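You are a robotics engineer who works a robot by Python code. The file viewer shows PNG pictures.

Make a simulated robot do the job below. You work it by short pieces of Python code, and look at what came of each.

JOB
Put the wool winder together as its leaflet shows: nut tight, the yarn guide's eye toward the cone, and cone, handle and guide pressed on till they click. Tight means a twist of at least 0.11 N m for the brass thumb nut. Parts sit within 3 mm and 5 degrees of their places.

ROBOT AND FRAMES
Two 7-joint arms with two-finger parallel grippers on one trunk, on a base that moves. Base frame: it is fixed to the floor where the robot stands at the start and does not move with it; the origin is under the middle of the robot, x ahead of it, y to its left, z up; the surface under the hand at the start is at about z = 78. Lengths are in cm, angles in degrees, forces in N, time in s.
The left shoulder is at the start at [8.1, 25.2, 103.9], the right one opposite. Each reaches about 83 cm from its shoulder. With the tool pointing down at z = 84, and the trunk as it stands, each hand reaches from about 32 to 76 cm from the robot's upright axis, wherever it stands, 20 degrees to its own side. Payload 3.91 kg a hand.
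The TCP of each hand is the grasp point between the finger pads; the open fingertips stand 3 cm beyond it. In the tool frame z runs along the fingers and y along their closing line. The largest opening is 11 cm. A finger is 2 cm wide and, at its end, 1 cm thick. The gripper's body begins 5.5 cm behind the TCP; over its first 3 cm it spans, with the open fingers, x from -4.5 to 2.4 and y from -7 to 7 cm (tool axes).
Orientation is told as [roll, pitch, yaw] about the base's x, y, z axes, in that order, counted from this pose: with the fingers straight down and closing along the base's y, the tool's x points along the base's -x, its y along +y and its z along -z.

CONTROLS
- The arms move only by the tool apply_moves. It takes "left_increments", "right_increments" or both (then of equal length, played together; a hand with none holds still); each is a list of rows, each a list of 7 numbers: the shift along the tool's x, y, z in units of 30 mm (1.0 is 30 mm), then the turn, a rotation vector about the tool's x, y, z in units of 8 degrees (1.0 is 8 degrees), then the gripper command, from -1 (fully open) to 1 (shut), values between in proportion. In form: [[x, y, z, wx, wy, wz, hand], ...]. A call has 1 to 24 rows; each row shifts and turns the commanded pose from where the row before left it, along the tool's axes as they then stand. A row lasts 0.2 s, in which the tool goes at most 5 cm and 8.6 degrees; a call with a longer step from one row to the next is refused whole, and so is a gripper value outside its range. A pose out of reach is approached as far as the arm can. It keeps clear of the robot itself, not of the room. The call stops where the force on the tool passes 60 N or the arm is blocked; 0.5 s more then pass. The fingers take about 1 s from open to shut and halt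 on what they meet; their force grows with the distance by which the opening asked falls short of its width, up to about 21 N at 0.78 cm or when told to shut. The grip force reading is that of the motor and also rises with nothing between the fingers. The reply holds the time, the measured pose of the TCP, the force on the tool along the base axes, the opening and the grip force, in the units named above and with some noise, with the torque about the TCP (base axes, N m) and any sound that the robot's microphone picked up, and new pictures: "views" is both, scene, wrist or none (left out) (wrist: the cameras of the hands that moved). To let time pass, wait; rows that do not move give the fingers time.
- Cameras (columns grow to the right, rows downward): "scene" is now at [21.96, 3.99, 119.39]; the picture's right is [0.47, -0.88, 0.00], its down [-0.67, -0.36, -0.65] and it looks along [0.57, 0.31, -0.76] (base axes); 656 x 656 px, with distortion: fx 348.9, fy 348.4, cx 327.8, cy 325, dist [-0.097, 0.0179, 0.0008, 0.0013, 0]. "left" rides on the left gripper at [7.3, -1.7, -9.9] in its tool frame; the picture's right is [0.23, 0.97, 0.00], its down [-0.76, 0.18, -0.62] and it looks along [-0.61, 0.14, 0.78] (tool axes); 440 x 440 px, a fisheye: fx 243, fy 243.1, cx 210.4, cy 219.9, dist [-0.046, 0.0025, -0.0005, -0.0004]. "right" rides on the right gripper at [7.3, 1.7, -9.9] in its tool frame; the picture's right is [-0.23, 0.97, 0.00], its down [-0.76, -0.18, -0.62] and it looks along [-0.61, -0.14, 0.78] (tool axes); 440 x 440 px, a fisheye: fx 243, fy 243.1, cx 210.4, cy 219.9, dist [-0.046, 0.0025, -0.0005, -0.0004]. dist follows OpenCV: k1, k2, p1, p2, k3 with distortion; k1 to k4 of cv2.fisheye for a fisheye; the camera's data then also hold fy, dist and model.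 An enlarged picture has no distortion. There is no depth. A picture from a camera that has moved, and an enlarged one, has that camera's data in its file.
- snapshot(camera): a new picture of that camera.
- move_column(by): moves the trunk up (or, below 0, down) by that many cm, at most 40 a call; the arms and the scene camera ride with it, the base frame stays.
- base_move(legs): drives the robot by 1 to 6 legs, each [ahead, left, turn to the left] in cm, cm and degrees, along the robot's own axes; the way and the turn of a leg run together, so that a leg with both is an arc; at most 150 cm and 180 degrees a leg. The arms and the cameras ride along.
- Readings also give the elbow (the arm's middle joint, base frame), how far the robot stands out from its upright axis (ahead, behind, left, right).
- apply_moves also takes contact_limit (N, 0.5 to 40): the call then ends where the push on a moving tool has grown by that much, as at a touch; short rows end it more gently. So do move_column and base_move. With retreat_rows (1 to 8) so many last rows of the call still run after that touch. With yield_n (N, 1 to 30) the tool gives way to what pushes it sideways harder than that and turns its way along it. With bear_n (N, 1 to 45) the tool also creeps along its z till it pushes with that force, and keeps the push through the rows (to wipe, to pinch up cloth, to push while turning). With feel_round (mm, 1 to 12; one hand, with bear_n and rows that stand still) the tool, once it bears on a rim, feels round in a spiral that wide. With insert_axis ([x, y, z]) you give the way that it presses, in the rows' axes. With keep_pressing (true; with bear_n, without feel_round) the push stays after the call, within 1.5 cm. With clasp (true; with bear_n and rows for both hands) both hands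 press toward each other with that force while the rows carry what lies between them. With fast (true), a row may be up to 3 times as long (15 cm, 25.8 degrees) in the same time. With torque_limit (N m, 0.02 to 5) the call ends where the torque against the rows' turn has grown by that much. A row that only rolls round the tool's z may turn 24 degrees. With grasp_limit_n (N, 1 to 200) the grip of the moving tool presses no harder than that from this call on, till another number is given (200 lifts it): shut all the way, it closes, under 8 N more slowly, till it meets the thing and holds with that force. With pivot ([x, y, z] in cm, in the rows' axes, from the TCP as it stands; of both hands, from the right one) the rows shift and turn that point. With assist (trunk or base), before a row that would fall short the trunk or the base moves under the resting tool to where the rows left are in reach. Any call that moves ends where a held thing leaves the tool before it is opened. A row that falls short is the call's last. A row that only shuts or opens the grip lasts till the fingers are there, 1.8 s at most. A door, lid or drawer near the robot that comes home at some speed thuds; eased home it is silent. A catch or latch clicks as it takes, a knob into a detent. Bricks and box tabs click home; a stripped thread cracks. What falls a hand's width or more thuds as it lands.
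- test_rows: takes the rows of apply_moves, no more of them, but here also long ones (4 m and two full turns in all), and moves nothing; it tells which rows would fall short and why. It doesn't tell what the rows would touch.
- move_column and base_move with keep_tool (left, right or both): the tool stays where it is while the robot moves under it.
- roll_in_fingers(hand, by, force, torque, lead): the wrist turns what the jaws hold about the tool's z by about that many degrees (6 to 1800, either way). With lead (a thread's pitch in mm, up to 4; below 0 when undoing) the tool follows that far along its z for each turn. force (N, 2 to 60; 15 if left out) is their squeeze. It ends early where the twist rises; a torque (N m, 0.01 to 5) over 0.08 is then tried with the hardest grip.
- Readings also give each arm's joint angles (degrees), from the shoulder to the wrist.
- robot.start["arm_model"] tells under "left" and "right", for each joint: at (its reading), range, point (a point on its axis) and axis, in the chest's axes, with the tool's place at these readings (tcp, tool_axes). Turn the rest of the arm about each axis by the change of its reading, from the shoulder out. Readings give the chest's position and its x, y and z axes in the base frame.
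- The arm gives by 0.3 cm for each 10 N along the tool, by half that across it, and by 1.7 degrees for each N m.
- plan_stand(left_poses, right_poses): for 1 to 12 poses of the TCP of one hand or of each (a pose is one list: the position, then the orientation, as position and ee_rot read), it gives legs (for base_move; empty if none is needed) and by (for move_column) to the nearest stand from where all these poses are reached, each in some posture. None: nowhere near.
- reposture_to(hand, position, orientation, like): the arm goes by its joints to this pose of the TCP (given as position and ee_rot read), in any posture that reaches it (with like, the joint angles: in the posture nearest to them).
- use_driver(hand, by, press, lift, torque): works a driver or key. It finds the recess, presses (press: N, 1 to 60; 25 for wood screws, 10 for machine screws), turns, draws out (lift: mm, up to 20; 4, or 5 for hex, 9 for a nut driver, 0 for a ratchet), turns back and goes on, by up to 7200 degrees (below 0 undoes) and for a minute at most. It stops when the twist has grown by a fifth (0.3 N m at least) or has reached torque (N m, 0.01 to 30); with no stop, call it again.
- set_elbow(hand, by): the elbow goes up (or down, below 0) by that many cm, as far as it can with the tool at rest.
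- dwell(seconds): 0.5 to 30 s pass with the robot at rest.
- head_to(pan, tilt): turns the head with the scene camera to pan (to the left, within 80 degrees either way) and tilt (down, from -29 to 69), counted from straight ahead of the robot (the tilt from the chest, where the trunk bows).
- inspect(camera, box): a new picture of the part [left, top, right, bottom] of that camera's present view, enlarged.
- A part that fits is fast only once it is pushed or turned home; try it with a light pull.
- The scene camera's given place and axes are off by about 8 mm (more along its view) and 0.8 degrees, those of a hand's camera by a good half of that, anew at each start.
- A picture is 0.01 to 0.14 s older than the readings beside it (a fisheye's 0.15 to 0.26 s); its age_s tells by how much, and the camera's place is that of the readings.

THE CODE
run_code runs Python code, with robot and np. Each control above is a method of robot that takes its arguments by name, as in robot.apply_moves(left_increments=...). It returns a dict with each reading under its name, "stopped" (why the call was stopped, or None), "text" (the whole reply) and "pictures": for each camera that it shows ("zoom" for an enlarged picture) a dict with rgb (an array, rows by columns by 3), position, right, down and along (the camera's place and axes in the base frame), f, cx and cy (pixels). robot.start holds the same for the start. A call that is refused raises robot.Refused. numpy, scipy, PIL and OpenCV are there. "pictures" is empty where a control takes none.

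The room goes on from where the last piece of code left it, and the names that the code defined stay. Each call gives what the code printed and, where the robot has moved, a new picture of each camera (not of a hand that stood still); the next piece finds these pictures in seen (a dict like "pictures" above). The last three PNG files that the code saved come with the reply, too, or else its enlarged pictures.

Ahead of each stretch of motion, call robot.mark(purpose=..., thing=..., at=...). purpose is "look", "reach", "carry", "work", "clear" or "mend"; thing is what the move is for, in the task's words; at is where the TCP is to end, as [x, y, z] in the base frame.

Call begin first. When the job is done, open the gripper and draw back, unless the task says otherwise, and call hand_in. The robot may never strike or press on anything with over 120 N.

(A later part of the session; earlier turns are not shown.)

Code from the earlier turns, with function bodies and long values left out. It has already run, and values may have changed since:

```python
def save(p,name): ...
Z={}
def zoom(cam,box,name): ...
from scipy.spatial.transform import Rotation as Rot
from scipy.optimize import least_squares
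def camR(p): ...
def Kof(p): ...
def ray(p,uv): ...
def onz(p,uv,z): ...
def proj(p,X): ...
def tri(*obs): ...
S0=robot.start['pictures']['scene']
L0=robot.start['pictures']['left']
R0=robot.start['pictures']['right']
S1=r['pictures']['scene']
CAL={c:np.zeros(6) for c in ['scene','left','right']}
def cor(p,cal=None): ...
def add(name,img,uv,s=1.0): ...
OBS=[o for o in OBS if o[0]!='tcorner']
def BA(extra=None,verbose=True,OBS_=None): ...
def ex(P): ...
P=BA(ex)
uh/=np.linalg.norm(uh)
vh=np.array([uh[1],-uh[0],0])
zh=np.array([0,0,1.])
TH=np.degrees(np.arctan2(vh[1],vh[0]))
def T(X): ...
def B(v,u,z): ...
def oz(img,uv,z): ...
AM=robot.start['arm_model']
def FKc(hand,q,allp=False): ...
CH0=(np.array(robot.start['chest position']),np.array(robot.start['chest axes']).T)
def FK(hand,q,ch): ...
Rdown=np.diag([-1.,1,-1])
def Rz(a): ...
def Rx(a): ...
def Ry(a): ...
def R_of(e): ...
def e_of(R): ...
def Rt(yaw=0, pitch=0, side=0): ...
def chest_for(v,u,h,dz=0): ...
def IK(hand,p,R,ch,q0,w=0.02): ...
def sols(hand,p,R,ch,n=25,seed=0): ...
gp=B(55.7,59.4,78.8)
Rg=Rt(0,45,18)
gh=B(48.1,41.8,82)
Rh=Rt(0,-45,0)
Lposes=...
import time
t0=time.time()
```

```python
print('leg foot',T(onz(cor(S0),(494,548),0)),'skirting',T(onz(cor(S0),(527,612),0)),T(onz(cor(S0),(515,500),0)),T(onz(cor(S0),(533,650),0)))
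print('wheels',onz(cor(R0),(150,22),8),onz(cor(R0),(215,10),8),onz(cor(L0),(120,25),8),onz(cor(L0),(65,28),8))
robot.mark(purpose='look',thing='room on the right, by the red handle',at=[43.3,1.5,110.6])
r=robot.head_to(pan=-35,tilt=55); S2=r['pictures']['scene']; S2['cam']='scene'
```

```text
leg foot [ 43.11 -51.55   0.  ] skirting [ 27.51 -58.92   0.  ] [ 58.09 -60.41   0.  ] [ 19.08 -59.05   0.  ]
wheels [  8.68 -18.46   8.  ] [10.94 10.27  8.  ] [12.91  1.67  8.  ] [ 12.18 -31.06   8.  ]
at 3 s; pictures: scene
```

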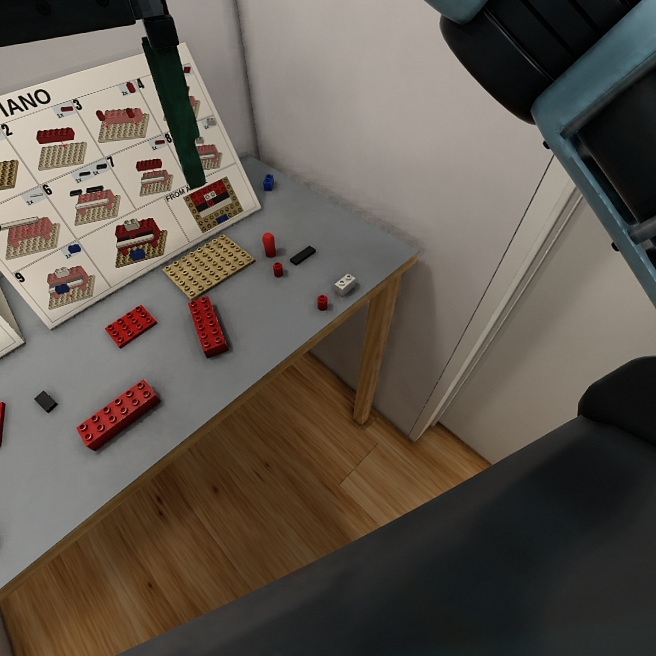

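```python
def zoom(cam,box,name):
    r=robot.inspect(camera=cam,box=[float(b) for b in box]); p=r['pictures']['zoom']; p['cam']=cam; save(p,name+'.png'); Z[name]=p; return p
zoom('scene',[250,222,365,337],'s2_handle')
ST={}
def upd(r):
    for k,v in r.items():
        if k not in('pictures','text'): ST[k]=v
    return r
upd(robot.start)
def show(r,hand=None):
    for l in r['text'].split('\n'):
        if hand and l.startswith('right' if hand=='left' else 'left'): continue
        if l.startswith(('trunk travel','stands out','chest axes','head pan')): continue
        print(l)
d=B(9,0,0)[:2]; th=np.radians(TH)
V=np.array([[np.sin(th),-(1-np.cos(th))],[1-np.cos(th),np.sin(th)]])/th
al=np.linalg.solve(V,d); print(al)
robot.mark(purpose='reach',thing='wool winder (stand square to the table)',at=list(map(float,B(9+32.57,50.13,115.3))))
upd(robot.head_to(pan=48,tilt=47))
r=upd(robot.base_move(legs=[[float(al[0]),float(al[1]),float(TH)]])); print(r['text'])
S3=r['pictures']['scene']; S3['cam']='scene'
```

```text
[8.9 1.6]
clock: 7.1
left_position: [22.31, 61.44, 115.2]
left_ee_rot: [0.0, 0.0, 19.7]
left_wrist_force: [0.0, 0.4, 0.1]
left_ft_torque: [0.01, -0.02, -0.01]
left_width: 10.99
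left_grip_force: 0.0
left_joint angles: [54.2, 122.5, 5.7, 98.5, 126.7, -110.4, 10.9]
left_elbow: [-5.4, 54.67, 121.74]
right_position: [48.69, 19.17, 110.7]
right_ee_rot: [0.0, 0.0, 19.8]
right_wrist_force: [-0.3, -0.1, 0.6]
right_ft_torque: [0.01, -0.03, 0.03]
right_width: 11.01
right_grip_force: 0.0
right_joint angles: [142.4, 5.7, -66.9, 85.5, 108.6, -115.2, 87.8]
right_elbow: [53.99, -7.9, 115.95]
trunk travel left (down, up): [-30.0, 21.4]
robot x, y, heading: [8.51, 3.06, 20.1]
stands out: [48.6, 31.5, 60.4, 32.7]
chest position: [14.46, 5.3, 104.93]
chest axes: [[0.7836, 0.2816, -0.5538], [-0.3383, 0.9411, -0.0001], [0.5211, 0.1874, 0.8326]]
head pan, tilt: [47.9, 47.1]
at 7 s; pictures: scene, right, left, s2_handle.png
```

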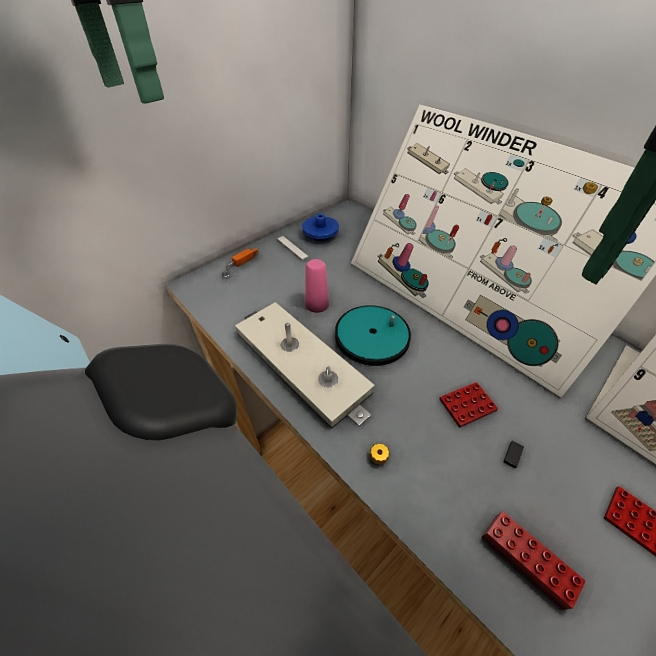

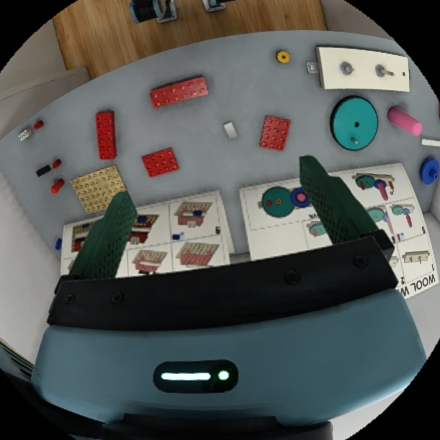

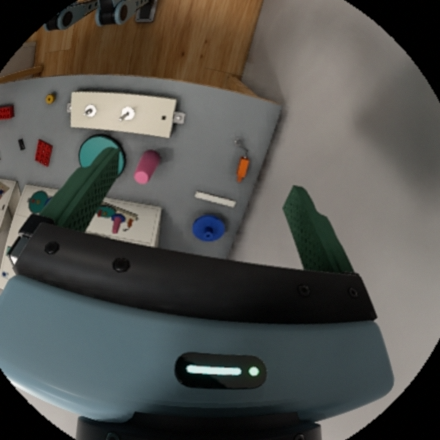

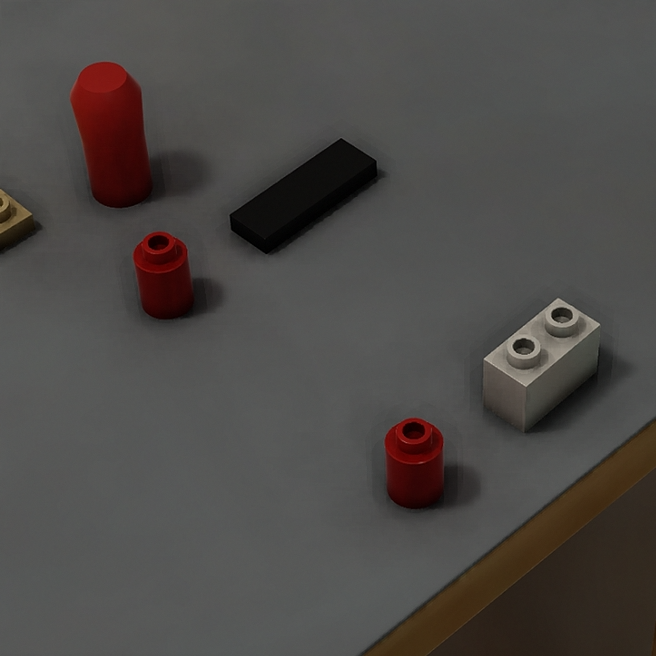

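```python
zoom('scene',[228,285,418,475],'s3_base')
zoom('left',[40,70,190,220],'l3_base')
zoom('right',[270,35,420,185],'r3_base')
```

```text
at 7 s; pictures: s3_base.png, l3_base.png, r3_base.png
```

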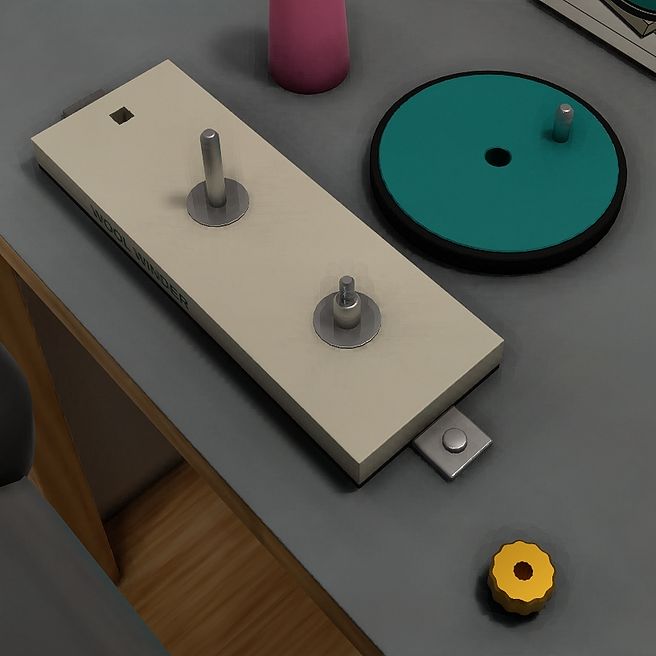

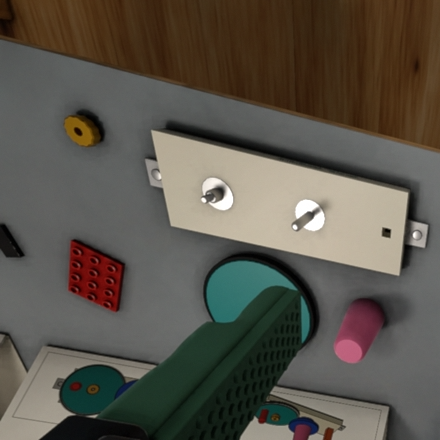

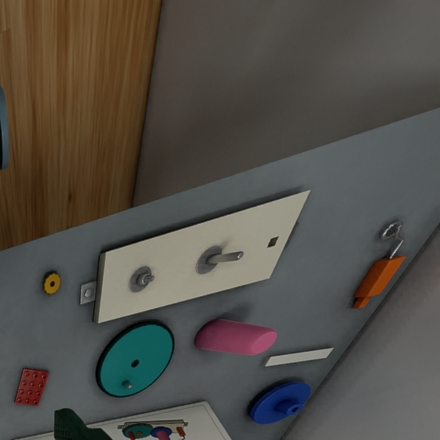

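```python
zoom('scene',[205,185,355,335],'s3_corner')
zoom('left',[175,110,305,250],'l3_corner')
zoom('right',[10,110,100,200],'r3_handle')
```

```text
at 7 s; pictures: s3_corner.png, l3_corner.png, r3_handle.png
```

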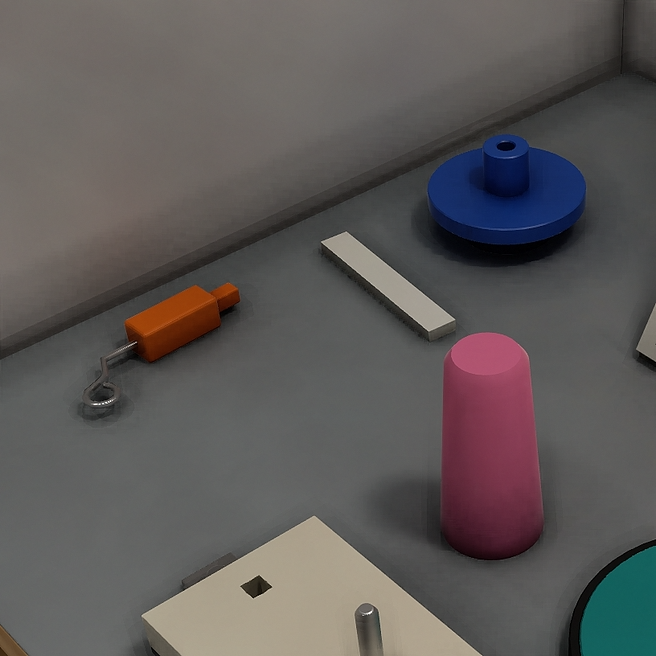

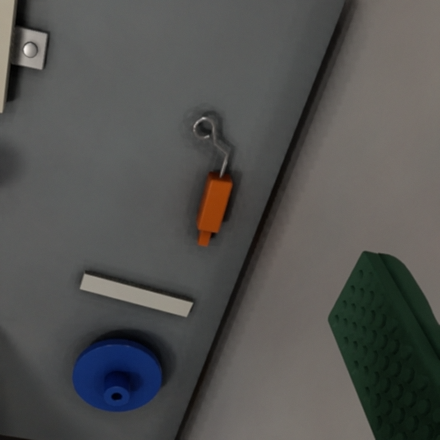

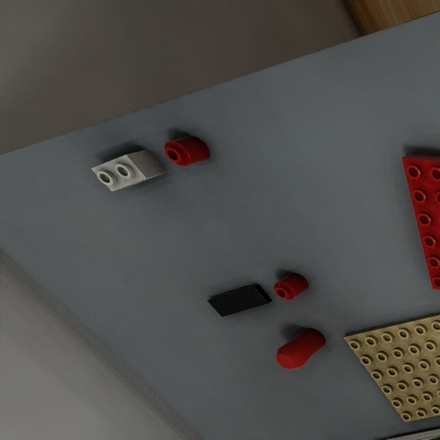

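```python
PRE={k for k in Z if not k[1:2]=='3'}
for n,img,uv in [
('wh','s3_base',(498,157)),('wh','r3_base',(135.5,363)),
('wp','s3_base',(566,108)),('wp','r3_base',(129,386)),
('stud','s3_base',(346.5,281.5)),('stud','l3_base',(203.5,199.5)),('stud','r3_base',(152,280)),
('studb','s3_base',(347,319)),('studb','l3_base',(217,194)),('studb','r3_base',(141.5,279.5)),
('sp','s3_base',(208.5,133)),('sp','l3_base',(295.5,228)),('sp','r3_base',(240.5,255)),('sp','s3_corner',(365.5,608.5)),
('spb','s3_base',(218,201.5)),('spb','l3_base',(310,215.5)),('spb','r3_base',(210,259.5)),
('sq','s3_base',(121.5,115.5)),('sq','l3_base',(386.5,233)),('sq','r3_base',(272,242)),('sq','s3_corner',(256,587)),
('nut','s3_base',(523,570.5)),('nut','l3_base',(78,131)),('nut','r3_base',(52.5,283)),
('tab','s3_base',(455,438)),('tab','l3_base',(156,175.5)),('tab','r3_base',(88.5,293)),
('c1','s3_base',(358.5,462)),('c1','l3_base',(151,129.5)),('c1','r3_base',(105,252)),
('c2','s3_base',(504,340)),('c2','l3_base',(171,226)),('c2','r3_base',(99,323)),
('c3','s3_base',(168,59)),('c3','l3_base',(400.5,275)),('c3','r3_base',(270,278)),('c3','s3_corner',(314.5,516)),
('c4','s3_base',(31,138)),('c4','l3_base',(409,191)),('c4','r3_base',(311,190)),('c4','s3_corner',(142,615)),
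('cone','s3_corner',(486.5,353)),('cone','l3_base',(348,351)),
('blue','s3_corner',(506,145.5)),('blue','l3_corner',(116.5,396.5)),('blue','r3_base',(297,408)),
('tileA','s3_corner',(320,242)),('tileA','l3_corner',(193,302)),('tileA','r3_base',(334,347.5)),
('tileB','s3_corner',(346,232)),('tileB','l3_corner',(187.5,317)),('tileB','r3_base',(326,357.5)),
('tileC','s3_corner',(429,332)),('tileC','l3_corner',(84,274)),('tileC','r3_base',(270,357)),
('handle','s2_handle',(103,77)),('handle','r3_handle',(285,358)),
('rb1','s2_handle',(159,242)),('rb1','r3_handle',(281,291)),('rb2','s2_handle',(414,429.5)),('rb2','r3_handle',(173,153.5)),
('wb1','s2_handle',(523.5,346)),('wb1','r3_handle',(123,171)),('wb2','s2_handle',(561.5,315)),('wb2','r3_handle',(105,177)),
('eye','s1_guide',(163,420)),('eye','l_left',(160,166)),('eye','s3_corner',(100.5,396)),('eye','l3_corner',(203,127)),('eye','r3_base',(391,231)),
]: add(n,img,uv)
OFF=np.zeros(3)
def cor(p,cal=None):
    c=(cal or CAL)[p['cam']]; R=camR(p); q=dict(p)
    pos=np.array(p['position'])+R@c[:3]; R2=R@Rot.from_rotvec(np.radians(c[3:])).as_matrix()
    if p.get('pre'): pos=Rz(OFF[2])@pos+[OFF[0],OFF[1],0]; R2=Rz(OFF[2])@R2
    q['position']=pos; q['right'],q['down'],q['along']=R2.T; return q
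for k in PRE: Z[k]['pre']=True
for p in (S0,S1,S2,L0,R0): p['pre']=True
def BA(extra=None,verbose=True,only=None):
    global OFF
    O=OBS
    names=sorted({o[0] for o in O}); cams=['scene','left','right']; ix={n:i for i,n in enumerate(names)}
    X0=[]
    for n in names:
        ob=[(cor(Z[o[1]]),o[2]) for o in O if o[0]==n]
        X0.append(P[n] if n in P else (tri(*ob)[0] if len(ob)>1 else onz(*ob[0],80)))
    D=np.array([camR(Z[o[1]]).T@ray(Z[o[1]],o[2])[1] for o in O]); RR=np.array([camR(Z[o[1]]) for o in O]); PP=np.array([Z[o[1]]['position'] for o in O])
    ci=np.array([cams.index(Z[o[1]]['cam']) for o in O]); pi=np.array([ix[o[0]] for o in O]); pre=np.array([bool(Z[o[1]].get('pre')) for o in O]); sp=np.array([o[3]/Z[o[1]]['f'] for o in O])
    def un(x): return {c:x[6*i:6*i+6] for i,c in enumerate(cams)},x[18:21],dict(zip(names,x[21:].reshape(-1,3)))
    def res(x):
        cal,off,Pp=un(x); C=x[:18].reshape(3,6); Rc=Rot.from_rotvec(np.radians(C[:,3:])).as_matrix()
        X=x[21:].reshape(-1,3)[pi].copy(); X[pre]=(X[pre]-[off[0],off[1],0])@Rz(off[2])
        v=np.einsum('nji,nj->ni',RR,X-PP)-C[ci,:3]; v=np.einsum('nji,nj->ni',Rc[ci],v); dist=np.linalg.norm(v,axis=1); v/=dist[:,None]
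        sig=np.sqrt(sp**2+(0.015/dist)**2+0.0005**2)
        r=list((np.cross(v,D)/sig[:,None]).ravel())
        r+=list(cal['scene']/[.45,.45,.8,.5,.5,.5])
        for c in ['left','right']: r+=list(cal[c]/[.28,.28,.4,.3,.3,.3])
        r+=list(off/[.4,.4,.4])
        if extra: r+=list(extra(Pp))
        return np.array(r)
    x0=np.r_[np.concatenate([CAL[c] for c in cams]),OFF,np.ravel(X0)]
    s=least_squares(res,x0,loss='soft_l1',f_scale=1.5); cal,off,Pn=un(s.x); CAL.update(cal); OFF=off
    cov=np.linalg.pinv(s.jac.T@s.jac); sd=np.sqrt(np.diag(cov)); sc,so,sP=un(sd)
    if verbose:
        for c in cams: print(c,cal[c],'+-',sc[c])
        print('off',off,so)
        for n in (only or names): print(n,T(Pn[n]),'+-',sP[n])
        e=np.linalg.norm(s.fun[:3*len(O)].reshape(-1,3),axis=1); print('rms',np.sqrt((e**2).mean()),[(O[i][0],O[i][1],round(float(e[i]),1)) for i in np.argsort(-e)[:6]])
    return Pn
P=BA(ex)
```

```text
scene [ 0.34 -0.39 -0.01  0.15 -0.22 -0.05] +- [0.1  0.16 0.18 0.1  0.13 0.15]
left [-0.04  0.24  0.06 -0.1  -0.23 -0.14] +- [0.25 0.23 0.22 0.19 0.21 0.17]
right [-0.12  0.03 -0.16  0.1   0.04 -0.56] +- [0.15 0.19 0.21 0.19 0.18 0.16]
off [0.08 0.1  0.04] [0.07 0.06 0.05]
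blue [73.34 56.06 82.74] +- [0.32 0.47 0.37]
c1 [44.21 21.18 80.21] +- [0.13 0.18 0.35]
c2 [52.09 21.17 80.21] +- [0.17 0.2  0.35]
c3 [52.04 43.47 80.21] +- [0.19 0.32 0.35]
c4 [44.16 43.46 80.21] +- [0.16 0.3  0.35]
cone [58.25 40.01 86.76] +- [0.22 0.31 0.33]
eye [50.47 57.24 78.98] +- [0.21 0.41 0.38]
handle [ 58.45 -36.11  82.53] +- [0.41 0.26 0.4 ]
nut [45.79 14.52 79.79] +- [0.15 0.17 0.39]
rb1 [ 53.71 -33.93  80.72] +- [0.35 0.25 0.4 ]
rb2 [ 43.69 -34.13  80.72] +- [0.28 0.25 0.4 ]
sp [48.1  34.49 84.7 ] +- [0.16 0.26 0.33]
spb [48.1  34.49 80.36] +- [0.16 0.26 0.35]
sq [48.1  41.79 80.21] +- [0.17 0.3  0.35]
stud [48.1  26.1  82.95] +- [0.15 0.21 0.34]
studb [48.1  26.09 80.37] +- [0.15 0.21 0.35]
tab [48.12 19.94 78.88] +- [0.16 0.19 0.37]
tileA [65.07 60.83 78.65] +- [0.28 0.48 0.39]
tileB [66.64 60.73 78.65] +- [0.29 0.49 0.39]
tileC [64.32 51.34 78.66] +- [0.26 0.41 0.39]
wb1 [ 43.72 -38.29  80.72] +- [0.29 0.28 0.4 ]
wb2 [ 43.79 -39.85  80.72] +- [0.3  0.29 0.4 ]
wh [59.72 28.41 79.51] +- [0.23 0.27 0.37]
wp [62.87 27.29 81.36] +- [0.25 0.27 0.37]
rms 0.6397359008698527 [('c4', 'l3_base', 1.8), ('c3', 'l3_base', 1.6), ('handle', 'r3_handle', 1.5), ('tileC', 'l_left', 1.5), ('stud', 'r3_base', 1.4), ('rb2', 'r_right', 1.3)]
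at 7 s; pictures: none, as the robot has not moved
```

```python
from scipy.interpolate import CubicSpline, PchipInterpolator
def pose(h): return np.array(ST[h+'_position'],float),R_of(ST[h+'_ee_rot'])
def chest(): return np.array(ST['chest position']),np.array(ST['chest axes']).T
G={'left':-1.,'right':-1.}
def gw(w): return float(np.clip(1-2*w/11,-1,1))
def plan(h,wps,vmax=3.6,wmax=7.0,n=None,start=None,g0=None,nmin=2):
    p0,R0_=start or pose(h); ps=[p0]; Rs=[R0_]; gs=[G[h] if g0 is None else g0]
    for w in wps:
        ps.append(np.array(w[0],float)); Rs.append(w[1] if len(w)>1 and w[1] is not None else Rs[-1]); gs.append(w[2] if len(w)>2 and w[2] is not None else gs[-1])
    ps=np.array(ps); rv=np.array([Rot.from_matrix(R@R0_.T).as_rotvec() for R in Rs])
    seg=[max(np.linalg.norm(ps[i+1]-ps[i])/vmax,np.degrees(Rot.from_matrix(Rs[i+1]@Rs[i].T).magnitude())/wmax,1e-3) for i in range(len(ps)-1)]
    s=np.r_[0,np.cumsum(seg)]
    Tp=T(ps); f=PchipInterpolator(s,np.c_[Tp,rv,gs])
    ss=np.linspace(0,s[-1],400); Y=f(ss)
    dl=np.maximum(np.linalg.norm(np.diff(Y[:,:3],axis=0),axis=1)/vmax,np.degrees(np.linalg.norm(np.diff(Y[:,3:6],axis=0),axis=1))/wmax)+1e-9
    L=np.r_[0,np.cumsum(dl)]
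    if n is None: n=max(nmin,int(np.ceil(L[-1]+2)))
    k=np.arange(n)+.5; w=np.minimum(1,np.minimum(k,n-k)/2.2); tt=np.cumsum(w)/w.sum()*L[-1]
    Y=f(np.interp(tt,L,ss))
    return [(B(*y[:3]),Rot.from_rotvec(y[3:6]).as_matrix()@R0_,float(np.clip(y[6],-1,1))) for y in Y]
def rows_of(h,traj,start=None):
    p,R=start or pose(h); rows=[]
    for q,Q,g in traj:
        rows.append([*map(float,R.T@(q-p)/3),*map(float,np.degrees(Rot.from_matrix(R.T@Q).as_rotvec())/8),g]); p,R=q,Q
    return rows
def predict(h,traj,every=3,q=None):
    q=np.array(ST[h+'_joint angles'] if q is None else q); ch=chest()
    for i,(p,R,g) in enumerate(traj):
        q,e=IK(h,p,R,ch,q,0.03)
        if i%every==every-1 or i==len(traj)-1: print(i,T(p).round(1),q.round(),'elbow',T(FK(h,q,ch)[2][3]).round(),round(e,2))
    return q
def test(h,traj): print(robot.test_rows(**{h+'_increments':rows_of(h,traj)})['text'])
def run(h,traj,**kw):
    r=upd(robot.apply_moves(**{h+'_increments':rows_of(h,traj)},**kw)); G[h]=traj[-1][2]; brief(r,h); return r
def brief(r,h):
    p,R=pose(h); F=np.array(r[h+'_wrist_force'])
    print(h,'T',T(p),'rot(tbl)',e_of(Rz(-TH)@R).round(1),'F',T(F).round(1),'Tq',T(np.array(r[h+'_ft_torque'])),'w',r[h+'_width'],'gf',r[h+'_grip_force'],'q',np.round(r[h+'_joint angles']),'elb',T(np.array(r[h+'_elbow'])).round(),'stopped',r['stopped'])
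    std=('clock','left_','right_','trunk travel','robot x','stands out','chest ','head pan')
    for l in r['text'].split('\n'):
        if not l.startswith(std): print('  >>',l)
def mark(pu,th,at): robot.mark(purpose=pu,thing=th,at=[round(float(a),2) for a in at])
d=T(P['wp']-P['wh']); a_pin=np.degrees(np.arctan2(d[1],d[0])); print(a_pin,np.hypot(*d[:2]))
wp=T(P['wp'])
tr=plan('left',[(B(wp[0]-1,wp[1]+1,95),Rt(a_pin+90),gw(2.6))])
predict('left',tr); test('left',tr)
tr2=plan('left',[(B(wp[0],wp[1],82.6),Rt(a_pin+90))],start=tr[-1][:2]); tr3=plan('left',[(B(wp[0],wp[1],88),None),(B(48.1,22.7,88),Rt(0)),(B(48.1,22.7,83.6),Rt(0))],start=tr2[-1][:2])
predict('left',tr+tr2+tr3,4)
```

```text
-19.533105865951782 3.3433777573453596
2 [ 45.8  46.  111.6] [ 46. 126.   7. 104. 129. -99.  28.] elbow [ 16.  52. 124.] 0.01
5 [ 51.2  40.1 106. ] [ 31. 134.  10. 108. 134. -82.  52.] elbow [ 22.  49. 127.] 0.01
8 [ 56.6  34.1 100.4] [ 15. 145.  14. 106. 139. -68.  74.] elbow [ 29.  44. 129.] 0.01
11 [61.5 28.7 95.4] [ -1. 147.  26. 101. 134. -64. 101.] elbow [ 36.  42. 126.] 0.02
12 [61.9 28.3 95. ] [ -3. 147.  28. 100. 133. -65. 103.] elbow [ 37.  42. 125.] 0.01
every row is in reach
3 [ 47.6  44.  109.8] [ 41. 128.   8. 106. 131. -94.  36.] elbow [ 18.  51. 125.] 0.01
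7 [ 54.8  36.1 102.3] [ 20. 141.  13. 107. 137. -72.  67.] elbow [ 26.  46. 129.] 0.01
11 [61.5 28.7 95.4] [ -1. 147.  26. 101. 134. -64. 101.] elbow [ 36.  42. 126.] 0.02
15 [62.4 27.8 88.8] [-10. 147.  28. 101. 127. -58. 107.] elbow [ 39.  42. 123.] 0.01
19 [62.9 27.3 83.4] [-18. 147.  30. 100. 121. -53. 111.] elbow [ 42.  42. 119.] 0.0
23 [59.4 26.2 88. ] [-11. 143.  33. 109. 120. -59.  99.] elbow [ 39.  44. 122.] 0.01
27 [53.5 24.4 88. ] [ -8. 139.  35. 122. 114. -59.  83.] elbow [ 37.  46. 122.] 0.01
31 [48.1 22.7 86.9] [ -7. 137.  37. 133. 108. -58.  69.] elbow [ 36.  46. 122.] 0.0
33 [48.1 22.7 83.6] [-12. 138.  35. 133. 102. -54.  73.] elbow [ 38.  46. 120.] 0.0
at 7 s; pictures: scene
```

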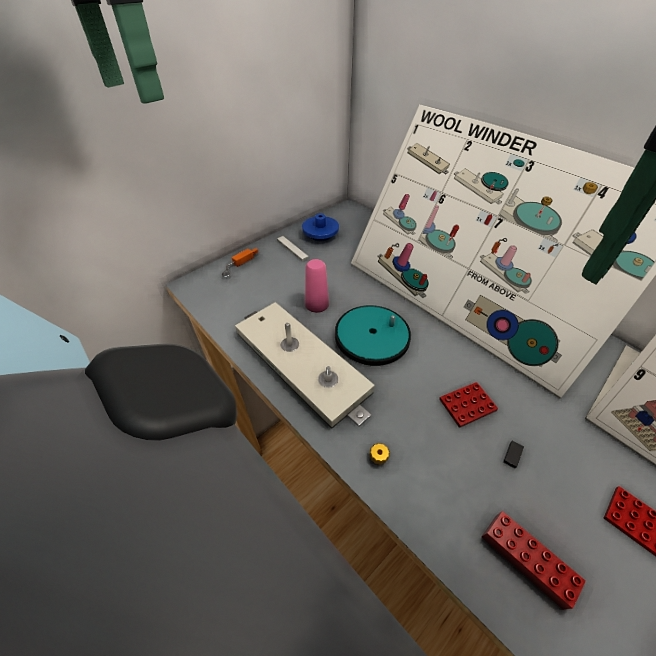

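```python
mark('reach','wheel (by its crank pin)',B(wp[0],wp[1],82.6))
tr=plan('left',[(B(wp[0]-1.5,wp[1]+1.2,96),Rt(a_pin+86),gw(3)),(B(wp[0],wp[1],89),Rt(a_pin+90),gw(2.6))])
r=run('left',tr)
def zoomat(cam,X,half,name):
    p=robot.snapshot(camera=cam)['pictures'][cam]; p['cam']=cam; c=proj(cor(p),X)[0]; W=p['rgb'].shape[1]
    c=np.clip(c,half,W-half); return zoom(cam,[c[0]-half,c[1]-half,c[0]+half,c[1]+half],name)
zoomat('left',B(61,28,80),60,'l4_wheel')
zoomat('left',B(48,30,81),75,'l4_base')
zoomat('scene',B(62,27,84),75,'s4')
```

```text
left T [62.79 27.23 89.04] rot(tbl) [-0.1  0.1 70.5] F [ 0.4  0.3 -0.5] Tq [-0.02 -0.   -0.02] w 2.69 gf 0.0 q [-21. 137.  47. 100. 113. -70. 115.] elb [ 39.  46. 117.] stopped None
  >> left joints allow a turn about the tool's z of: [290.0, -60.0]
at 10 s; pictures: scene, left, l4_wheel.png, l4_base.png, s4.png
```

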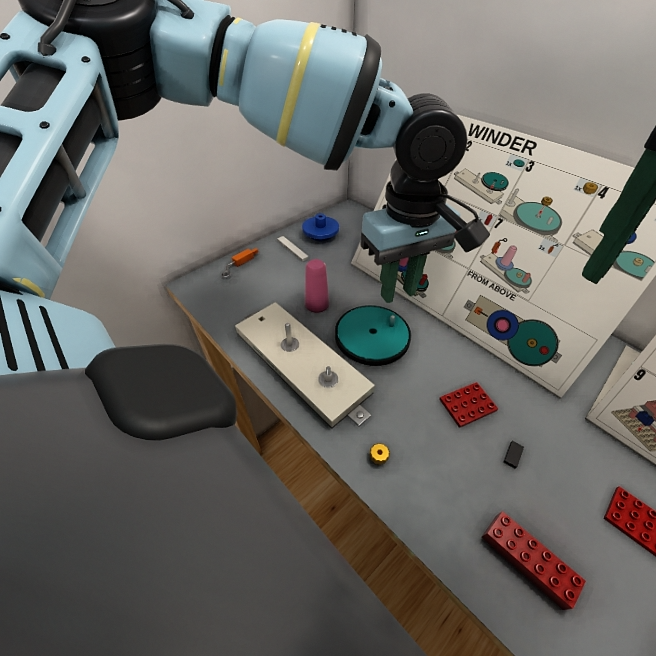

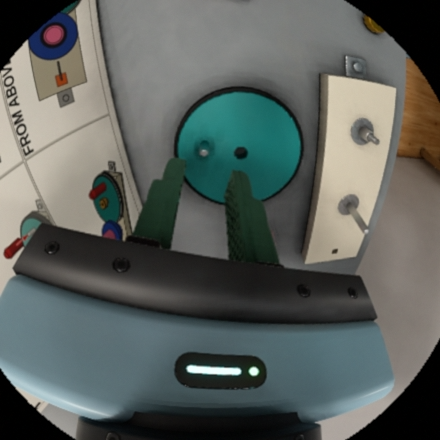

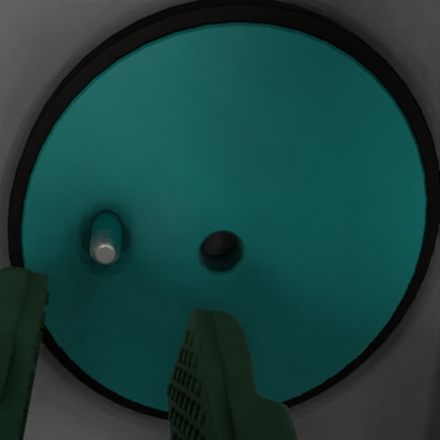

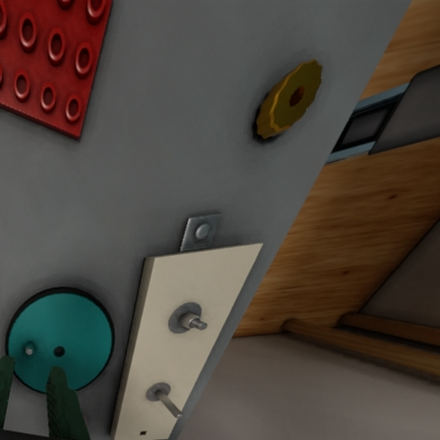

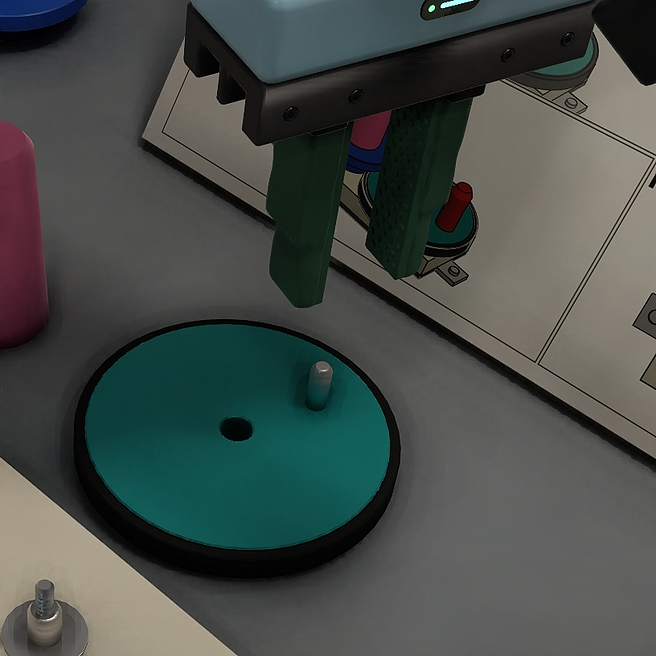

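```python
zoom('left',[325,100,400,175],'l4_stud')
zoom('left',[300,180,385,265],'l4_sp')
for n,img,uv in [('wh','l4_wheel',(221.5,251.5)),('wp','l4_wheel',(104.5,253.5)),('wh','s4',(236,428.5)),('wp','s4',(322.5,367)),('stud','s4',(44,586)),
 ('nut','l4_base',(297,96)),('tab','l4_base',(203,231)),('c1','l4_base',(262.5,243.5)),('c2','l4_base',(154,257)),('sq','l4_base',(143,433))]: add(n,img,uv)
```

```text
at 10 s; pictures: l4_stud.png, l4_sp.png
```

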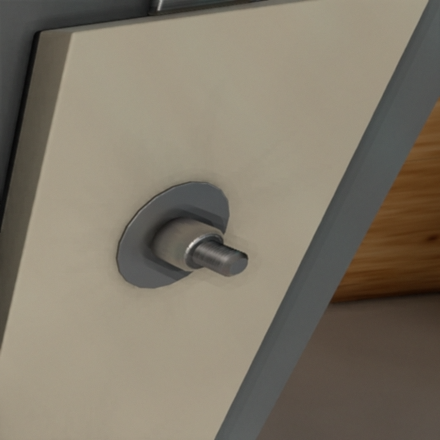

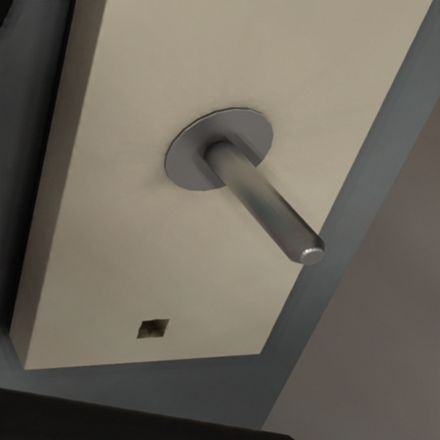

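```python
for n,img,uv in [('stud','l4_stud',(238,264)),('studb','l4_stud',(173.5,235.5)),('c2','l4_stud',(72.5,32)),('sp','l4_sp',(311.5,257)),('spb','l4_sp',(219.5,149.5)),('sq','l4_sp',(153,328.5)),('c3','l4_sp',(25,370)),('c4','l4_sp',(261.5,353.5))]: add(n,img,uv)
P=BA(ex,only=['wh','wp','stud','studb','sp','spb','sq','nut','c1'])
p=cor(Z['l4_wheel'])
zt=P['wh'][2]
print('hole dia',np.linalg.norm(onz(p,(199.5,251.5),zt)-onz(p,(243.5,251.5),zt)),'pin dia',np.linalg.norm(onz(p,(90,240),zt+1)-onz(p,(121,240),zt+1)))
print('pin foot',T(onz(p,(107,226),zt)))
p=cor(Z['s4']); print('shank',np.linalg.norm(onz(p,(27,613),81.5)-onz(p,(62,613),81.5)),'thread',np.linalg.norm(onz(p,(34.5,590),82.6)-onz(p,(54,590),82.6)))
for z in (81.4,81.6,81.8): print(z,proj(p,[*P['stud'][:2],z]),proj(cor(Z['l4_stud']),[*P['stud'][:2],z]))
# finger tips as the hand camera sees them
pp,R=pose('left'); w=ST['left_width']
for y in (-w/2,w/2):
    for x in (1,0.5,-1): print(x,y,proj(cor(Z['l4_wheel']),pp+R@[x,y,3]),proj(cor(Z['s4']),pp+R@[x,y,3]))
```

```text
scene [ 0.35 -0.45  0.05  0.16 -0.25 -0.08] +- [0.08 0.15 0.17 0.09 0.08 0.05]
left [ 0.42  0.34  0.18 -0.13 -0.29 -0.19] +- [0.08 0.15 0.19 0.14 0.12 0.08]
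right [-0.05  0.13 -0.06  0.05  0.08 -0.58] +- [0.13 0.19 0.19 0.18 0.15 0.08]
off [0.02 0.03 0.04] [0.04 0.04 0.05]
wh [60.07 28.71 79.09] +- [0.05 0.06 0.24]
wp [63.2  27.57 81.03] +- [0.05 0.07 0.24]
stud [48.3  26.33 82.61] +- [0.05 0.05 0.23]
studb [48.31 26.33 80.01] +- [0.05 0.05 0.23]
sp [48.3  34.82 84.39] +- [0.05 0.05 0.23]
spb [48.3  34.81 79.99] +- [0.05 0.05 0.23]
sq [48.29 42.16 79.88] +- [0.05 0.06 0.23]
nut [46.   14.67 79.4 ] +- [0.06 0.06 0.24]
c1 [44.38 21.37 79.88] +- [0.05 0.06 0.23]
rms 0.6327960967214576 [('c4', 'l3_base', 1.8), ('tileC', 'l_left', 1.6), ('c3', 'l3_base', 1.6), ('handle', 'r3_handle', 1.5), ('stud', 'r3_base', 1.4), ('c1', 's_base', 1.4)]
hole dia 1.234690340749541 pin dia 0.8204643204225994
pin foot [63.19 27.63 79.09]
shank 1.0913317865701528 thread 0.5982652859882561
81.4 [[ 44.13 608.61]] [[205.95 250.84]]
81.6 [[ 44.12 604.88]] [[211. 253.]]
81.8 [[ 44.11 601.12]] [[216.14 255.21]]
1 -1.345 [[ 56.71 274.31]] [[391.99 281.7 ]]
0.5 -1.345 [[ 52.24 298.17]] [[384.05 272.55]]
-1 -1.345 [[ 39.9  363.99]] [[360.81 245.79]]
1 1.345 [[194.55 304.51]] [[322.33 303.27]]
0.5 1.345 [[187.31 327.14]] [[314.72 293.86]]
-1 1.345 [[167.3  389.69]] [[292.45 266.33]]
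at 10 s; pictures: none, as the robot has not moved
```

```python
wp=T(P['wp']); d=T(P['wp']-P['wh']); a_pin=np.degrees(np.arctan2(d[1],d[0])); print(a_pin,np.hypot(*d[:2]))
tgt=B(wp[0],wp[1]+.02,82.4)
mark('reach','wheel (by its crank pin)',tgt)
tr=plan('left',[(B(wp[0],wp[1]+.02,85.5),Rt(a_pin+90),gw(2.4)),(tgt,None,gw(2.0))],vmax=1.6)
r=run('left',tr)
zoomat('left',B(62,28,80),60,'l5_wheel'); zoomat('scene',B(62,27,82),60,'s5')
```

```text
-19.92560467221737 3.3256805766937294
left T [63.25 27.67 82.51] rot(tbl) [-0.  -0.4 70.1] F [ 0.  -0.2 -0.4] Tq [0.02 0.02 0.01] w 2.02 gf 0.1 q [-28. 139.  44.  99. 109. -63. 116.] elb [ 42.  45. 115.] stopped None
  >> left joints allow a turn about the tool's z of: [290.0, -60.0]
at 12 s; pictures: scene, left, l5_wheel.png, s5.png
```

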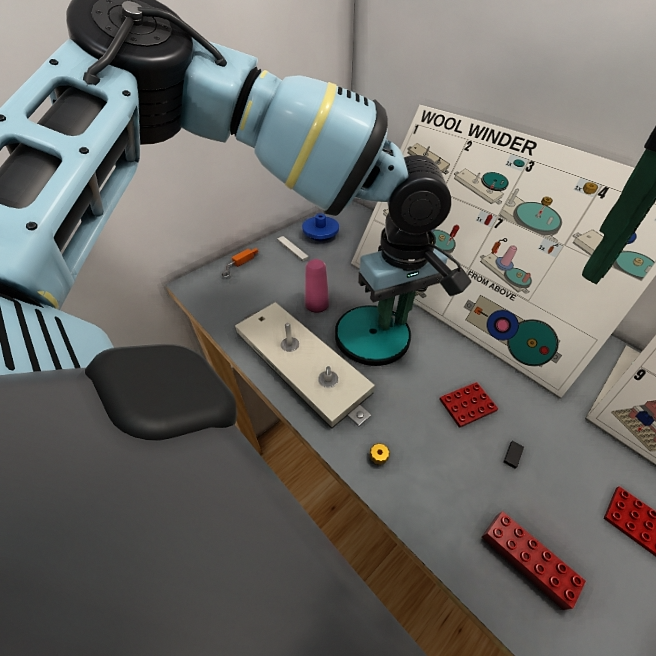

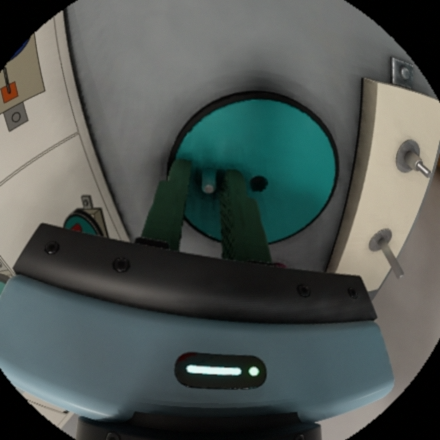

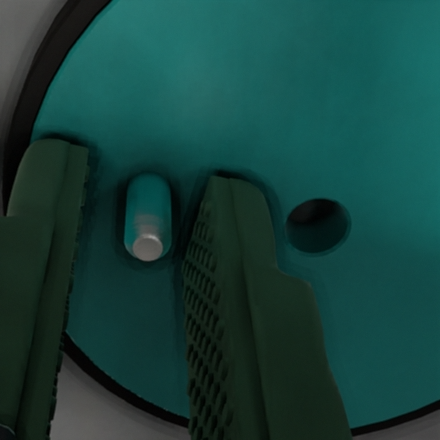

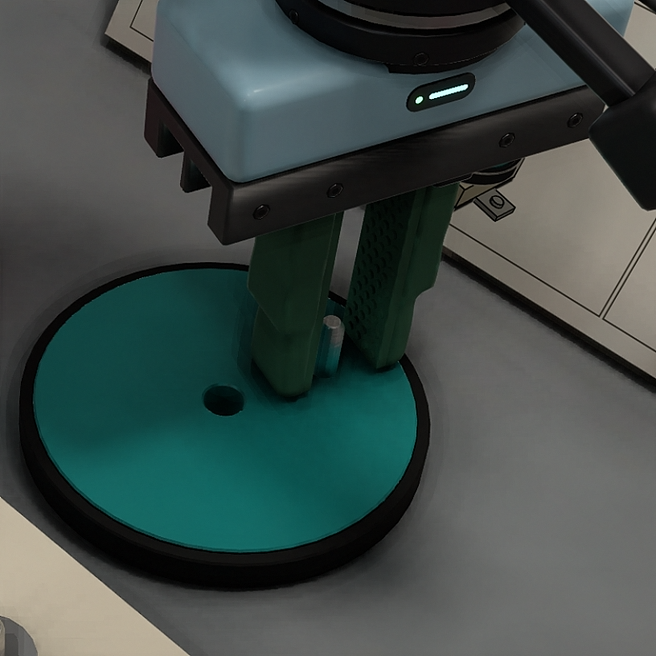

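```python
for n,img,uv in [('wh','l5_wheel',(317.5,226)),('wp','l5_wheel',(147.5,246.5)),('wh','s5',(223.5,400)),('wp','s5',(333,322))]: add(n,img,uv)
P=BA(ex,only=['wh','wp','stud','sp','sq','nut'])
pp,R=pose('left'); print('pin in tool',R.T@(P['wp']-pp),'hole in tool',R.T@(P['wh']-pp))
def grip(h,g,**kw):
    r=upd(robot.apply_moves(**{h+'_increments':[[0,0,0,0,0,0,float(g)]]},**kw)); G[h]=g; brief(r,h); return r
r=grip('left',1)
zoomat('left',B(62,28,80),60,'l6_wheel')
```

```text
scene [ 0.33 -0.44  0.13  0.11 -0.29 -0.12] +- [0.08 0.16 0.17 0.09 0.08 0.05]
left [ 0.34  0.42  0.29  0.08 -0.12 -0.2 ] +- [0.08 0.15 0.19 0.12 0.11 0.07]
right [-0.01  0.08  0.01  0.07  0.11 -0.63] +- [0.12 0.19 0.19 0.18 0.15 0.08]
off [0.01 0.02 0.04] [0.04 0.04 0.05]
wh [60.05 28.75 78.97] +- [0.05 0.06 0.24]
wp [63.16 27.6  80.95] +- [0.05 0.07 0.24]
stud [48.28 26.38 82.52] +- [0.05 0.05 0.23]
sp [48.28 34.88 84.29] +- [0.05 0.05 0.23]
sq [48.26 42.22 79.77] +- [0.05 0.06 0.23]
nut [45.98 14.71 79.31] +- [0.06 0.06 0.25]
rms 0.7086598999498512 [('wp', 'l4_wheel', 2.8), ('wp', 'l5_wheel', 1.9), ('c4', 'l3_base', 1.7), ('c3', 'l3_base', 1.6), ('tileC', 'l_left', 1.6), ('handle', 'r3_handle', 1.5)]
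pin in tool [0.11 0.06 1.56] hole in tool [0.1  3.38 3.54]
left T [63.25 27.67 82.52] rot(tbl) [-0.  -0.4 70.1] F [0.4 0.6 0. ] Tq [ 0.05 -0.04  0.  ] w 0.72 gf 21.2 q [-28. 139.  44.  99. 109. -63. 116.] elb [ 42.  45. 115.] stopped None
  >> left joints allow a turn about the tool's z of: [290.0, -60.0]
at 13 s; pictures: scene, left, l6_wheel.png
```

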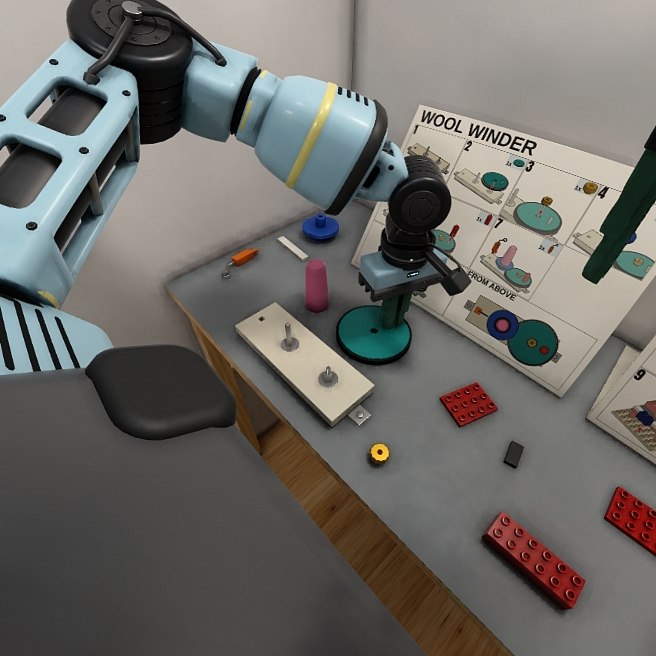

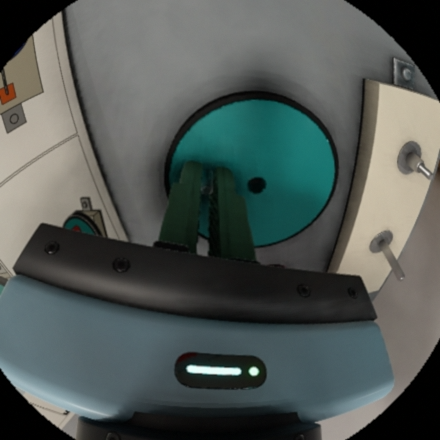

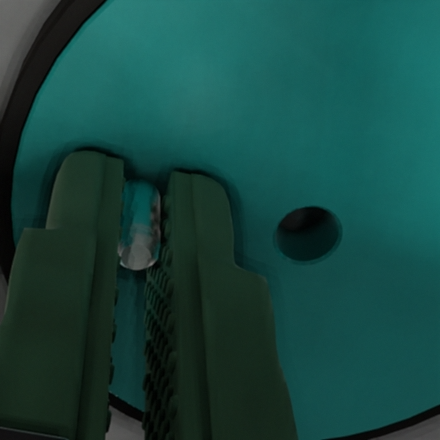

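```python
st=T(P['stud'])
mark('carry','wheel',B(st[0],st[1]-3.3,84.6))
p0=T(pose('left')[0])
tr=plan('left',[(B(p0[0],p0[1],85),None),(B(p0[0]-1.2,p0[1]-.4,88.3),Rt(64))],vmax=2)
r=run('left',tr)
pp,R=pose('left')
zoomat('left',pp+R@[0,2,3],60,'l7_wheel'); zoomat('scene',pp+R@[0,3,3],70,'s7')
```

```text
left T [62.04 27.38 88.17] rot(tbl) [ 0.   0.4 64.1] F [-0.1 -0.7 -1.6] Tq [-0.01 -0.03  0.02] w 0.72 gf 21.4 q [-22. 136.  48. 102. 112. -70. 110.] elb [ 40.  46. 117.] stopped None
  >> left joints allow a turn about the tool's z of: [280.0, -70.0]
at 15 s; pictures: scene, left, l7_wheel.png, s7.png
```

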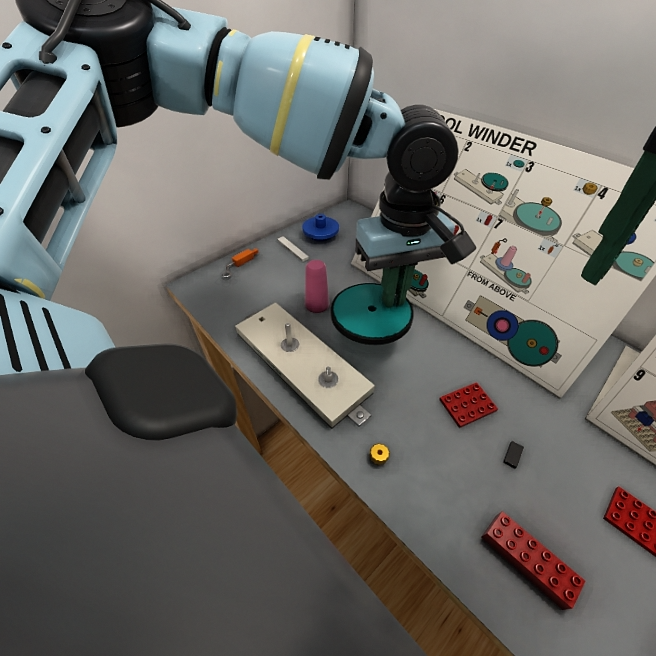

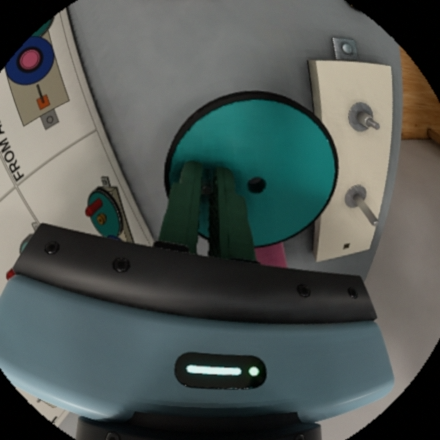

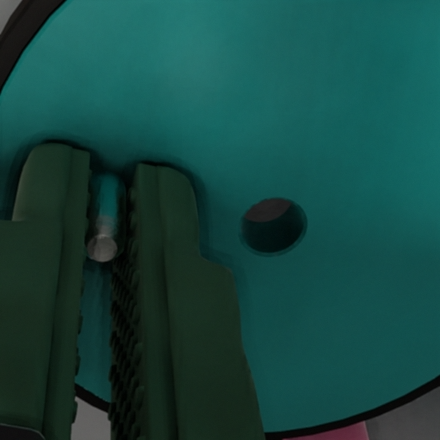

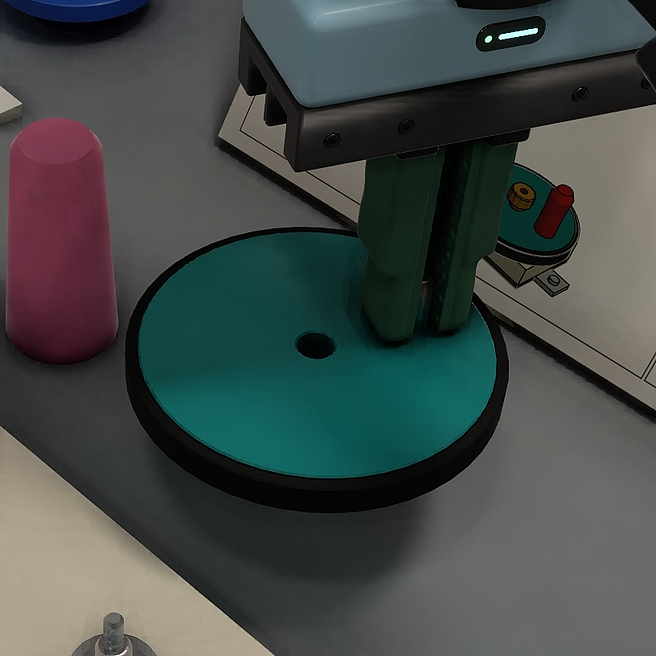

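```python
def ontool(h,img,uv,zt):
    pp,R=pose(h); o,d=ray(cor(Z[img]),uv); o=R.T@(o-pp); d=R.T@d; return o+d*(zt-o[2])/d[2]
X,e=tri((cor(Z['l7_wheel']),(273,226.5)),(cor(Z['s7']),(315.5,345.5))); print(R.T@(X-pp),e)
hole=ontool('left','l7_wheel',(273,226.5),3.5); print(hole)
Rf=Rt(0); tgt=P['stud']+[0,0,1.2+0.55]-Rf@hole; print(T(tgt))
tr=plan('left',[(tgt+[0,0,0.5]+B(1.0,0.2,0),Rt(4)),(tgt,Rf)],vmax=2.8)
r=run('left',tr)
pp,R=pose('left')
zoomat('left',pp+R@hole,40,'l8_wheel'); zoomat('scene',pp+R@[0,3,4],80,'s8')
```

```text
[0.16 3.3  3.47] [0.03 0.03]
[0.18 3.29 3.5 ]
[48.46 23.09 87.77]
left T [48.44 23.02 87.81] rot(tbl) [ 0.4  0.2 -0.2] F [ 0.3 -0.3 -0.9] Tq [ 0.01 -0.01 -0.03] w 0.72 gf 20.7 q [-17. 128.  51. 132. 104. -70.  71.] elb [ 36.  49. 117.] stopped None
  >> left joints allow a turn about the tool's z of: [240.0, -110.0]
at 18 s; pictures: scene, left, l8_wheel.png, s8.png
```

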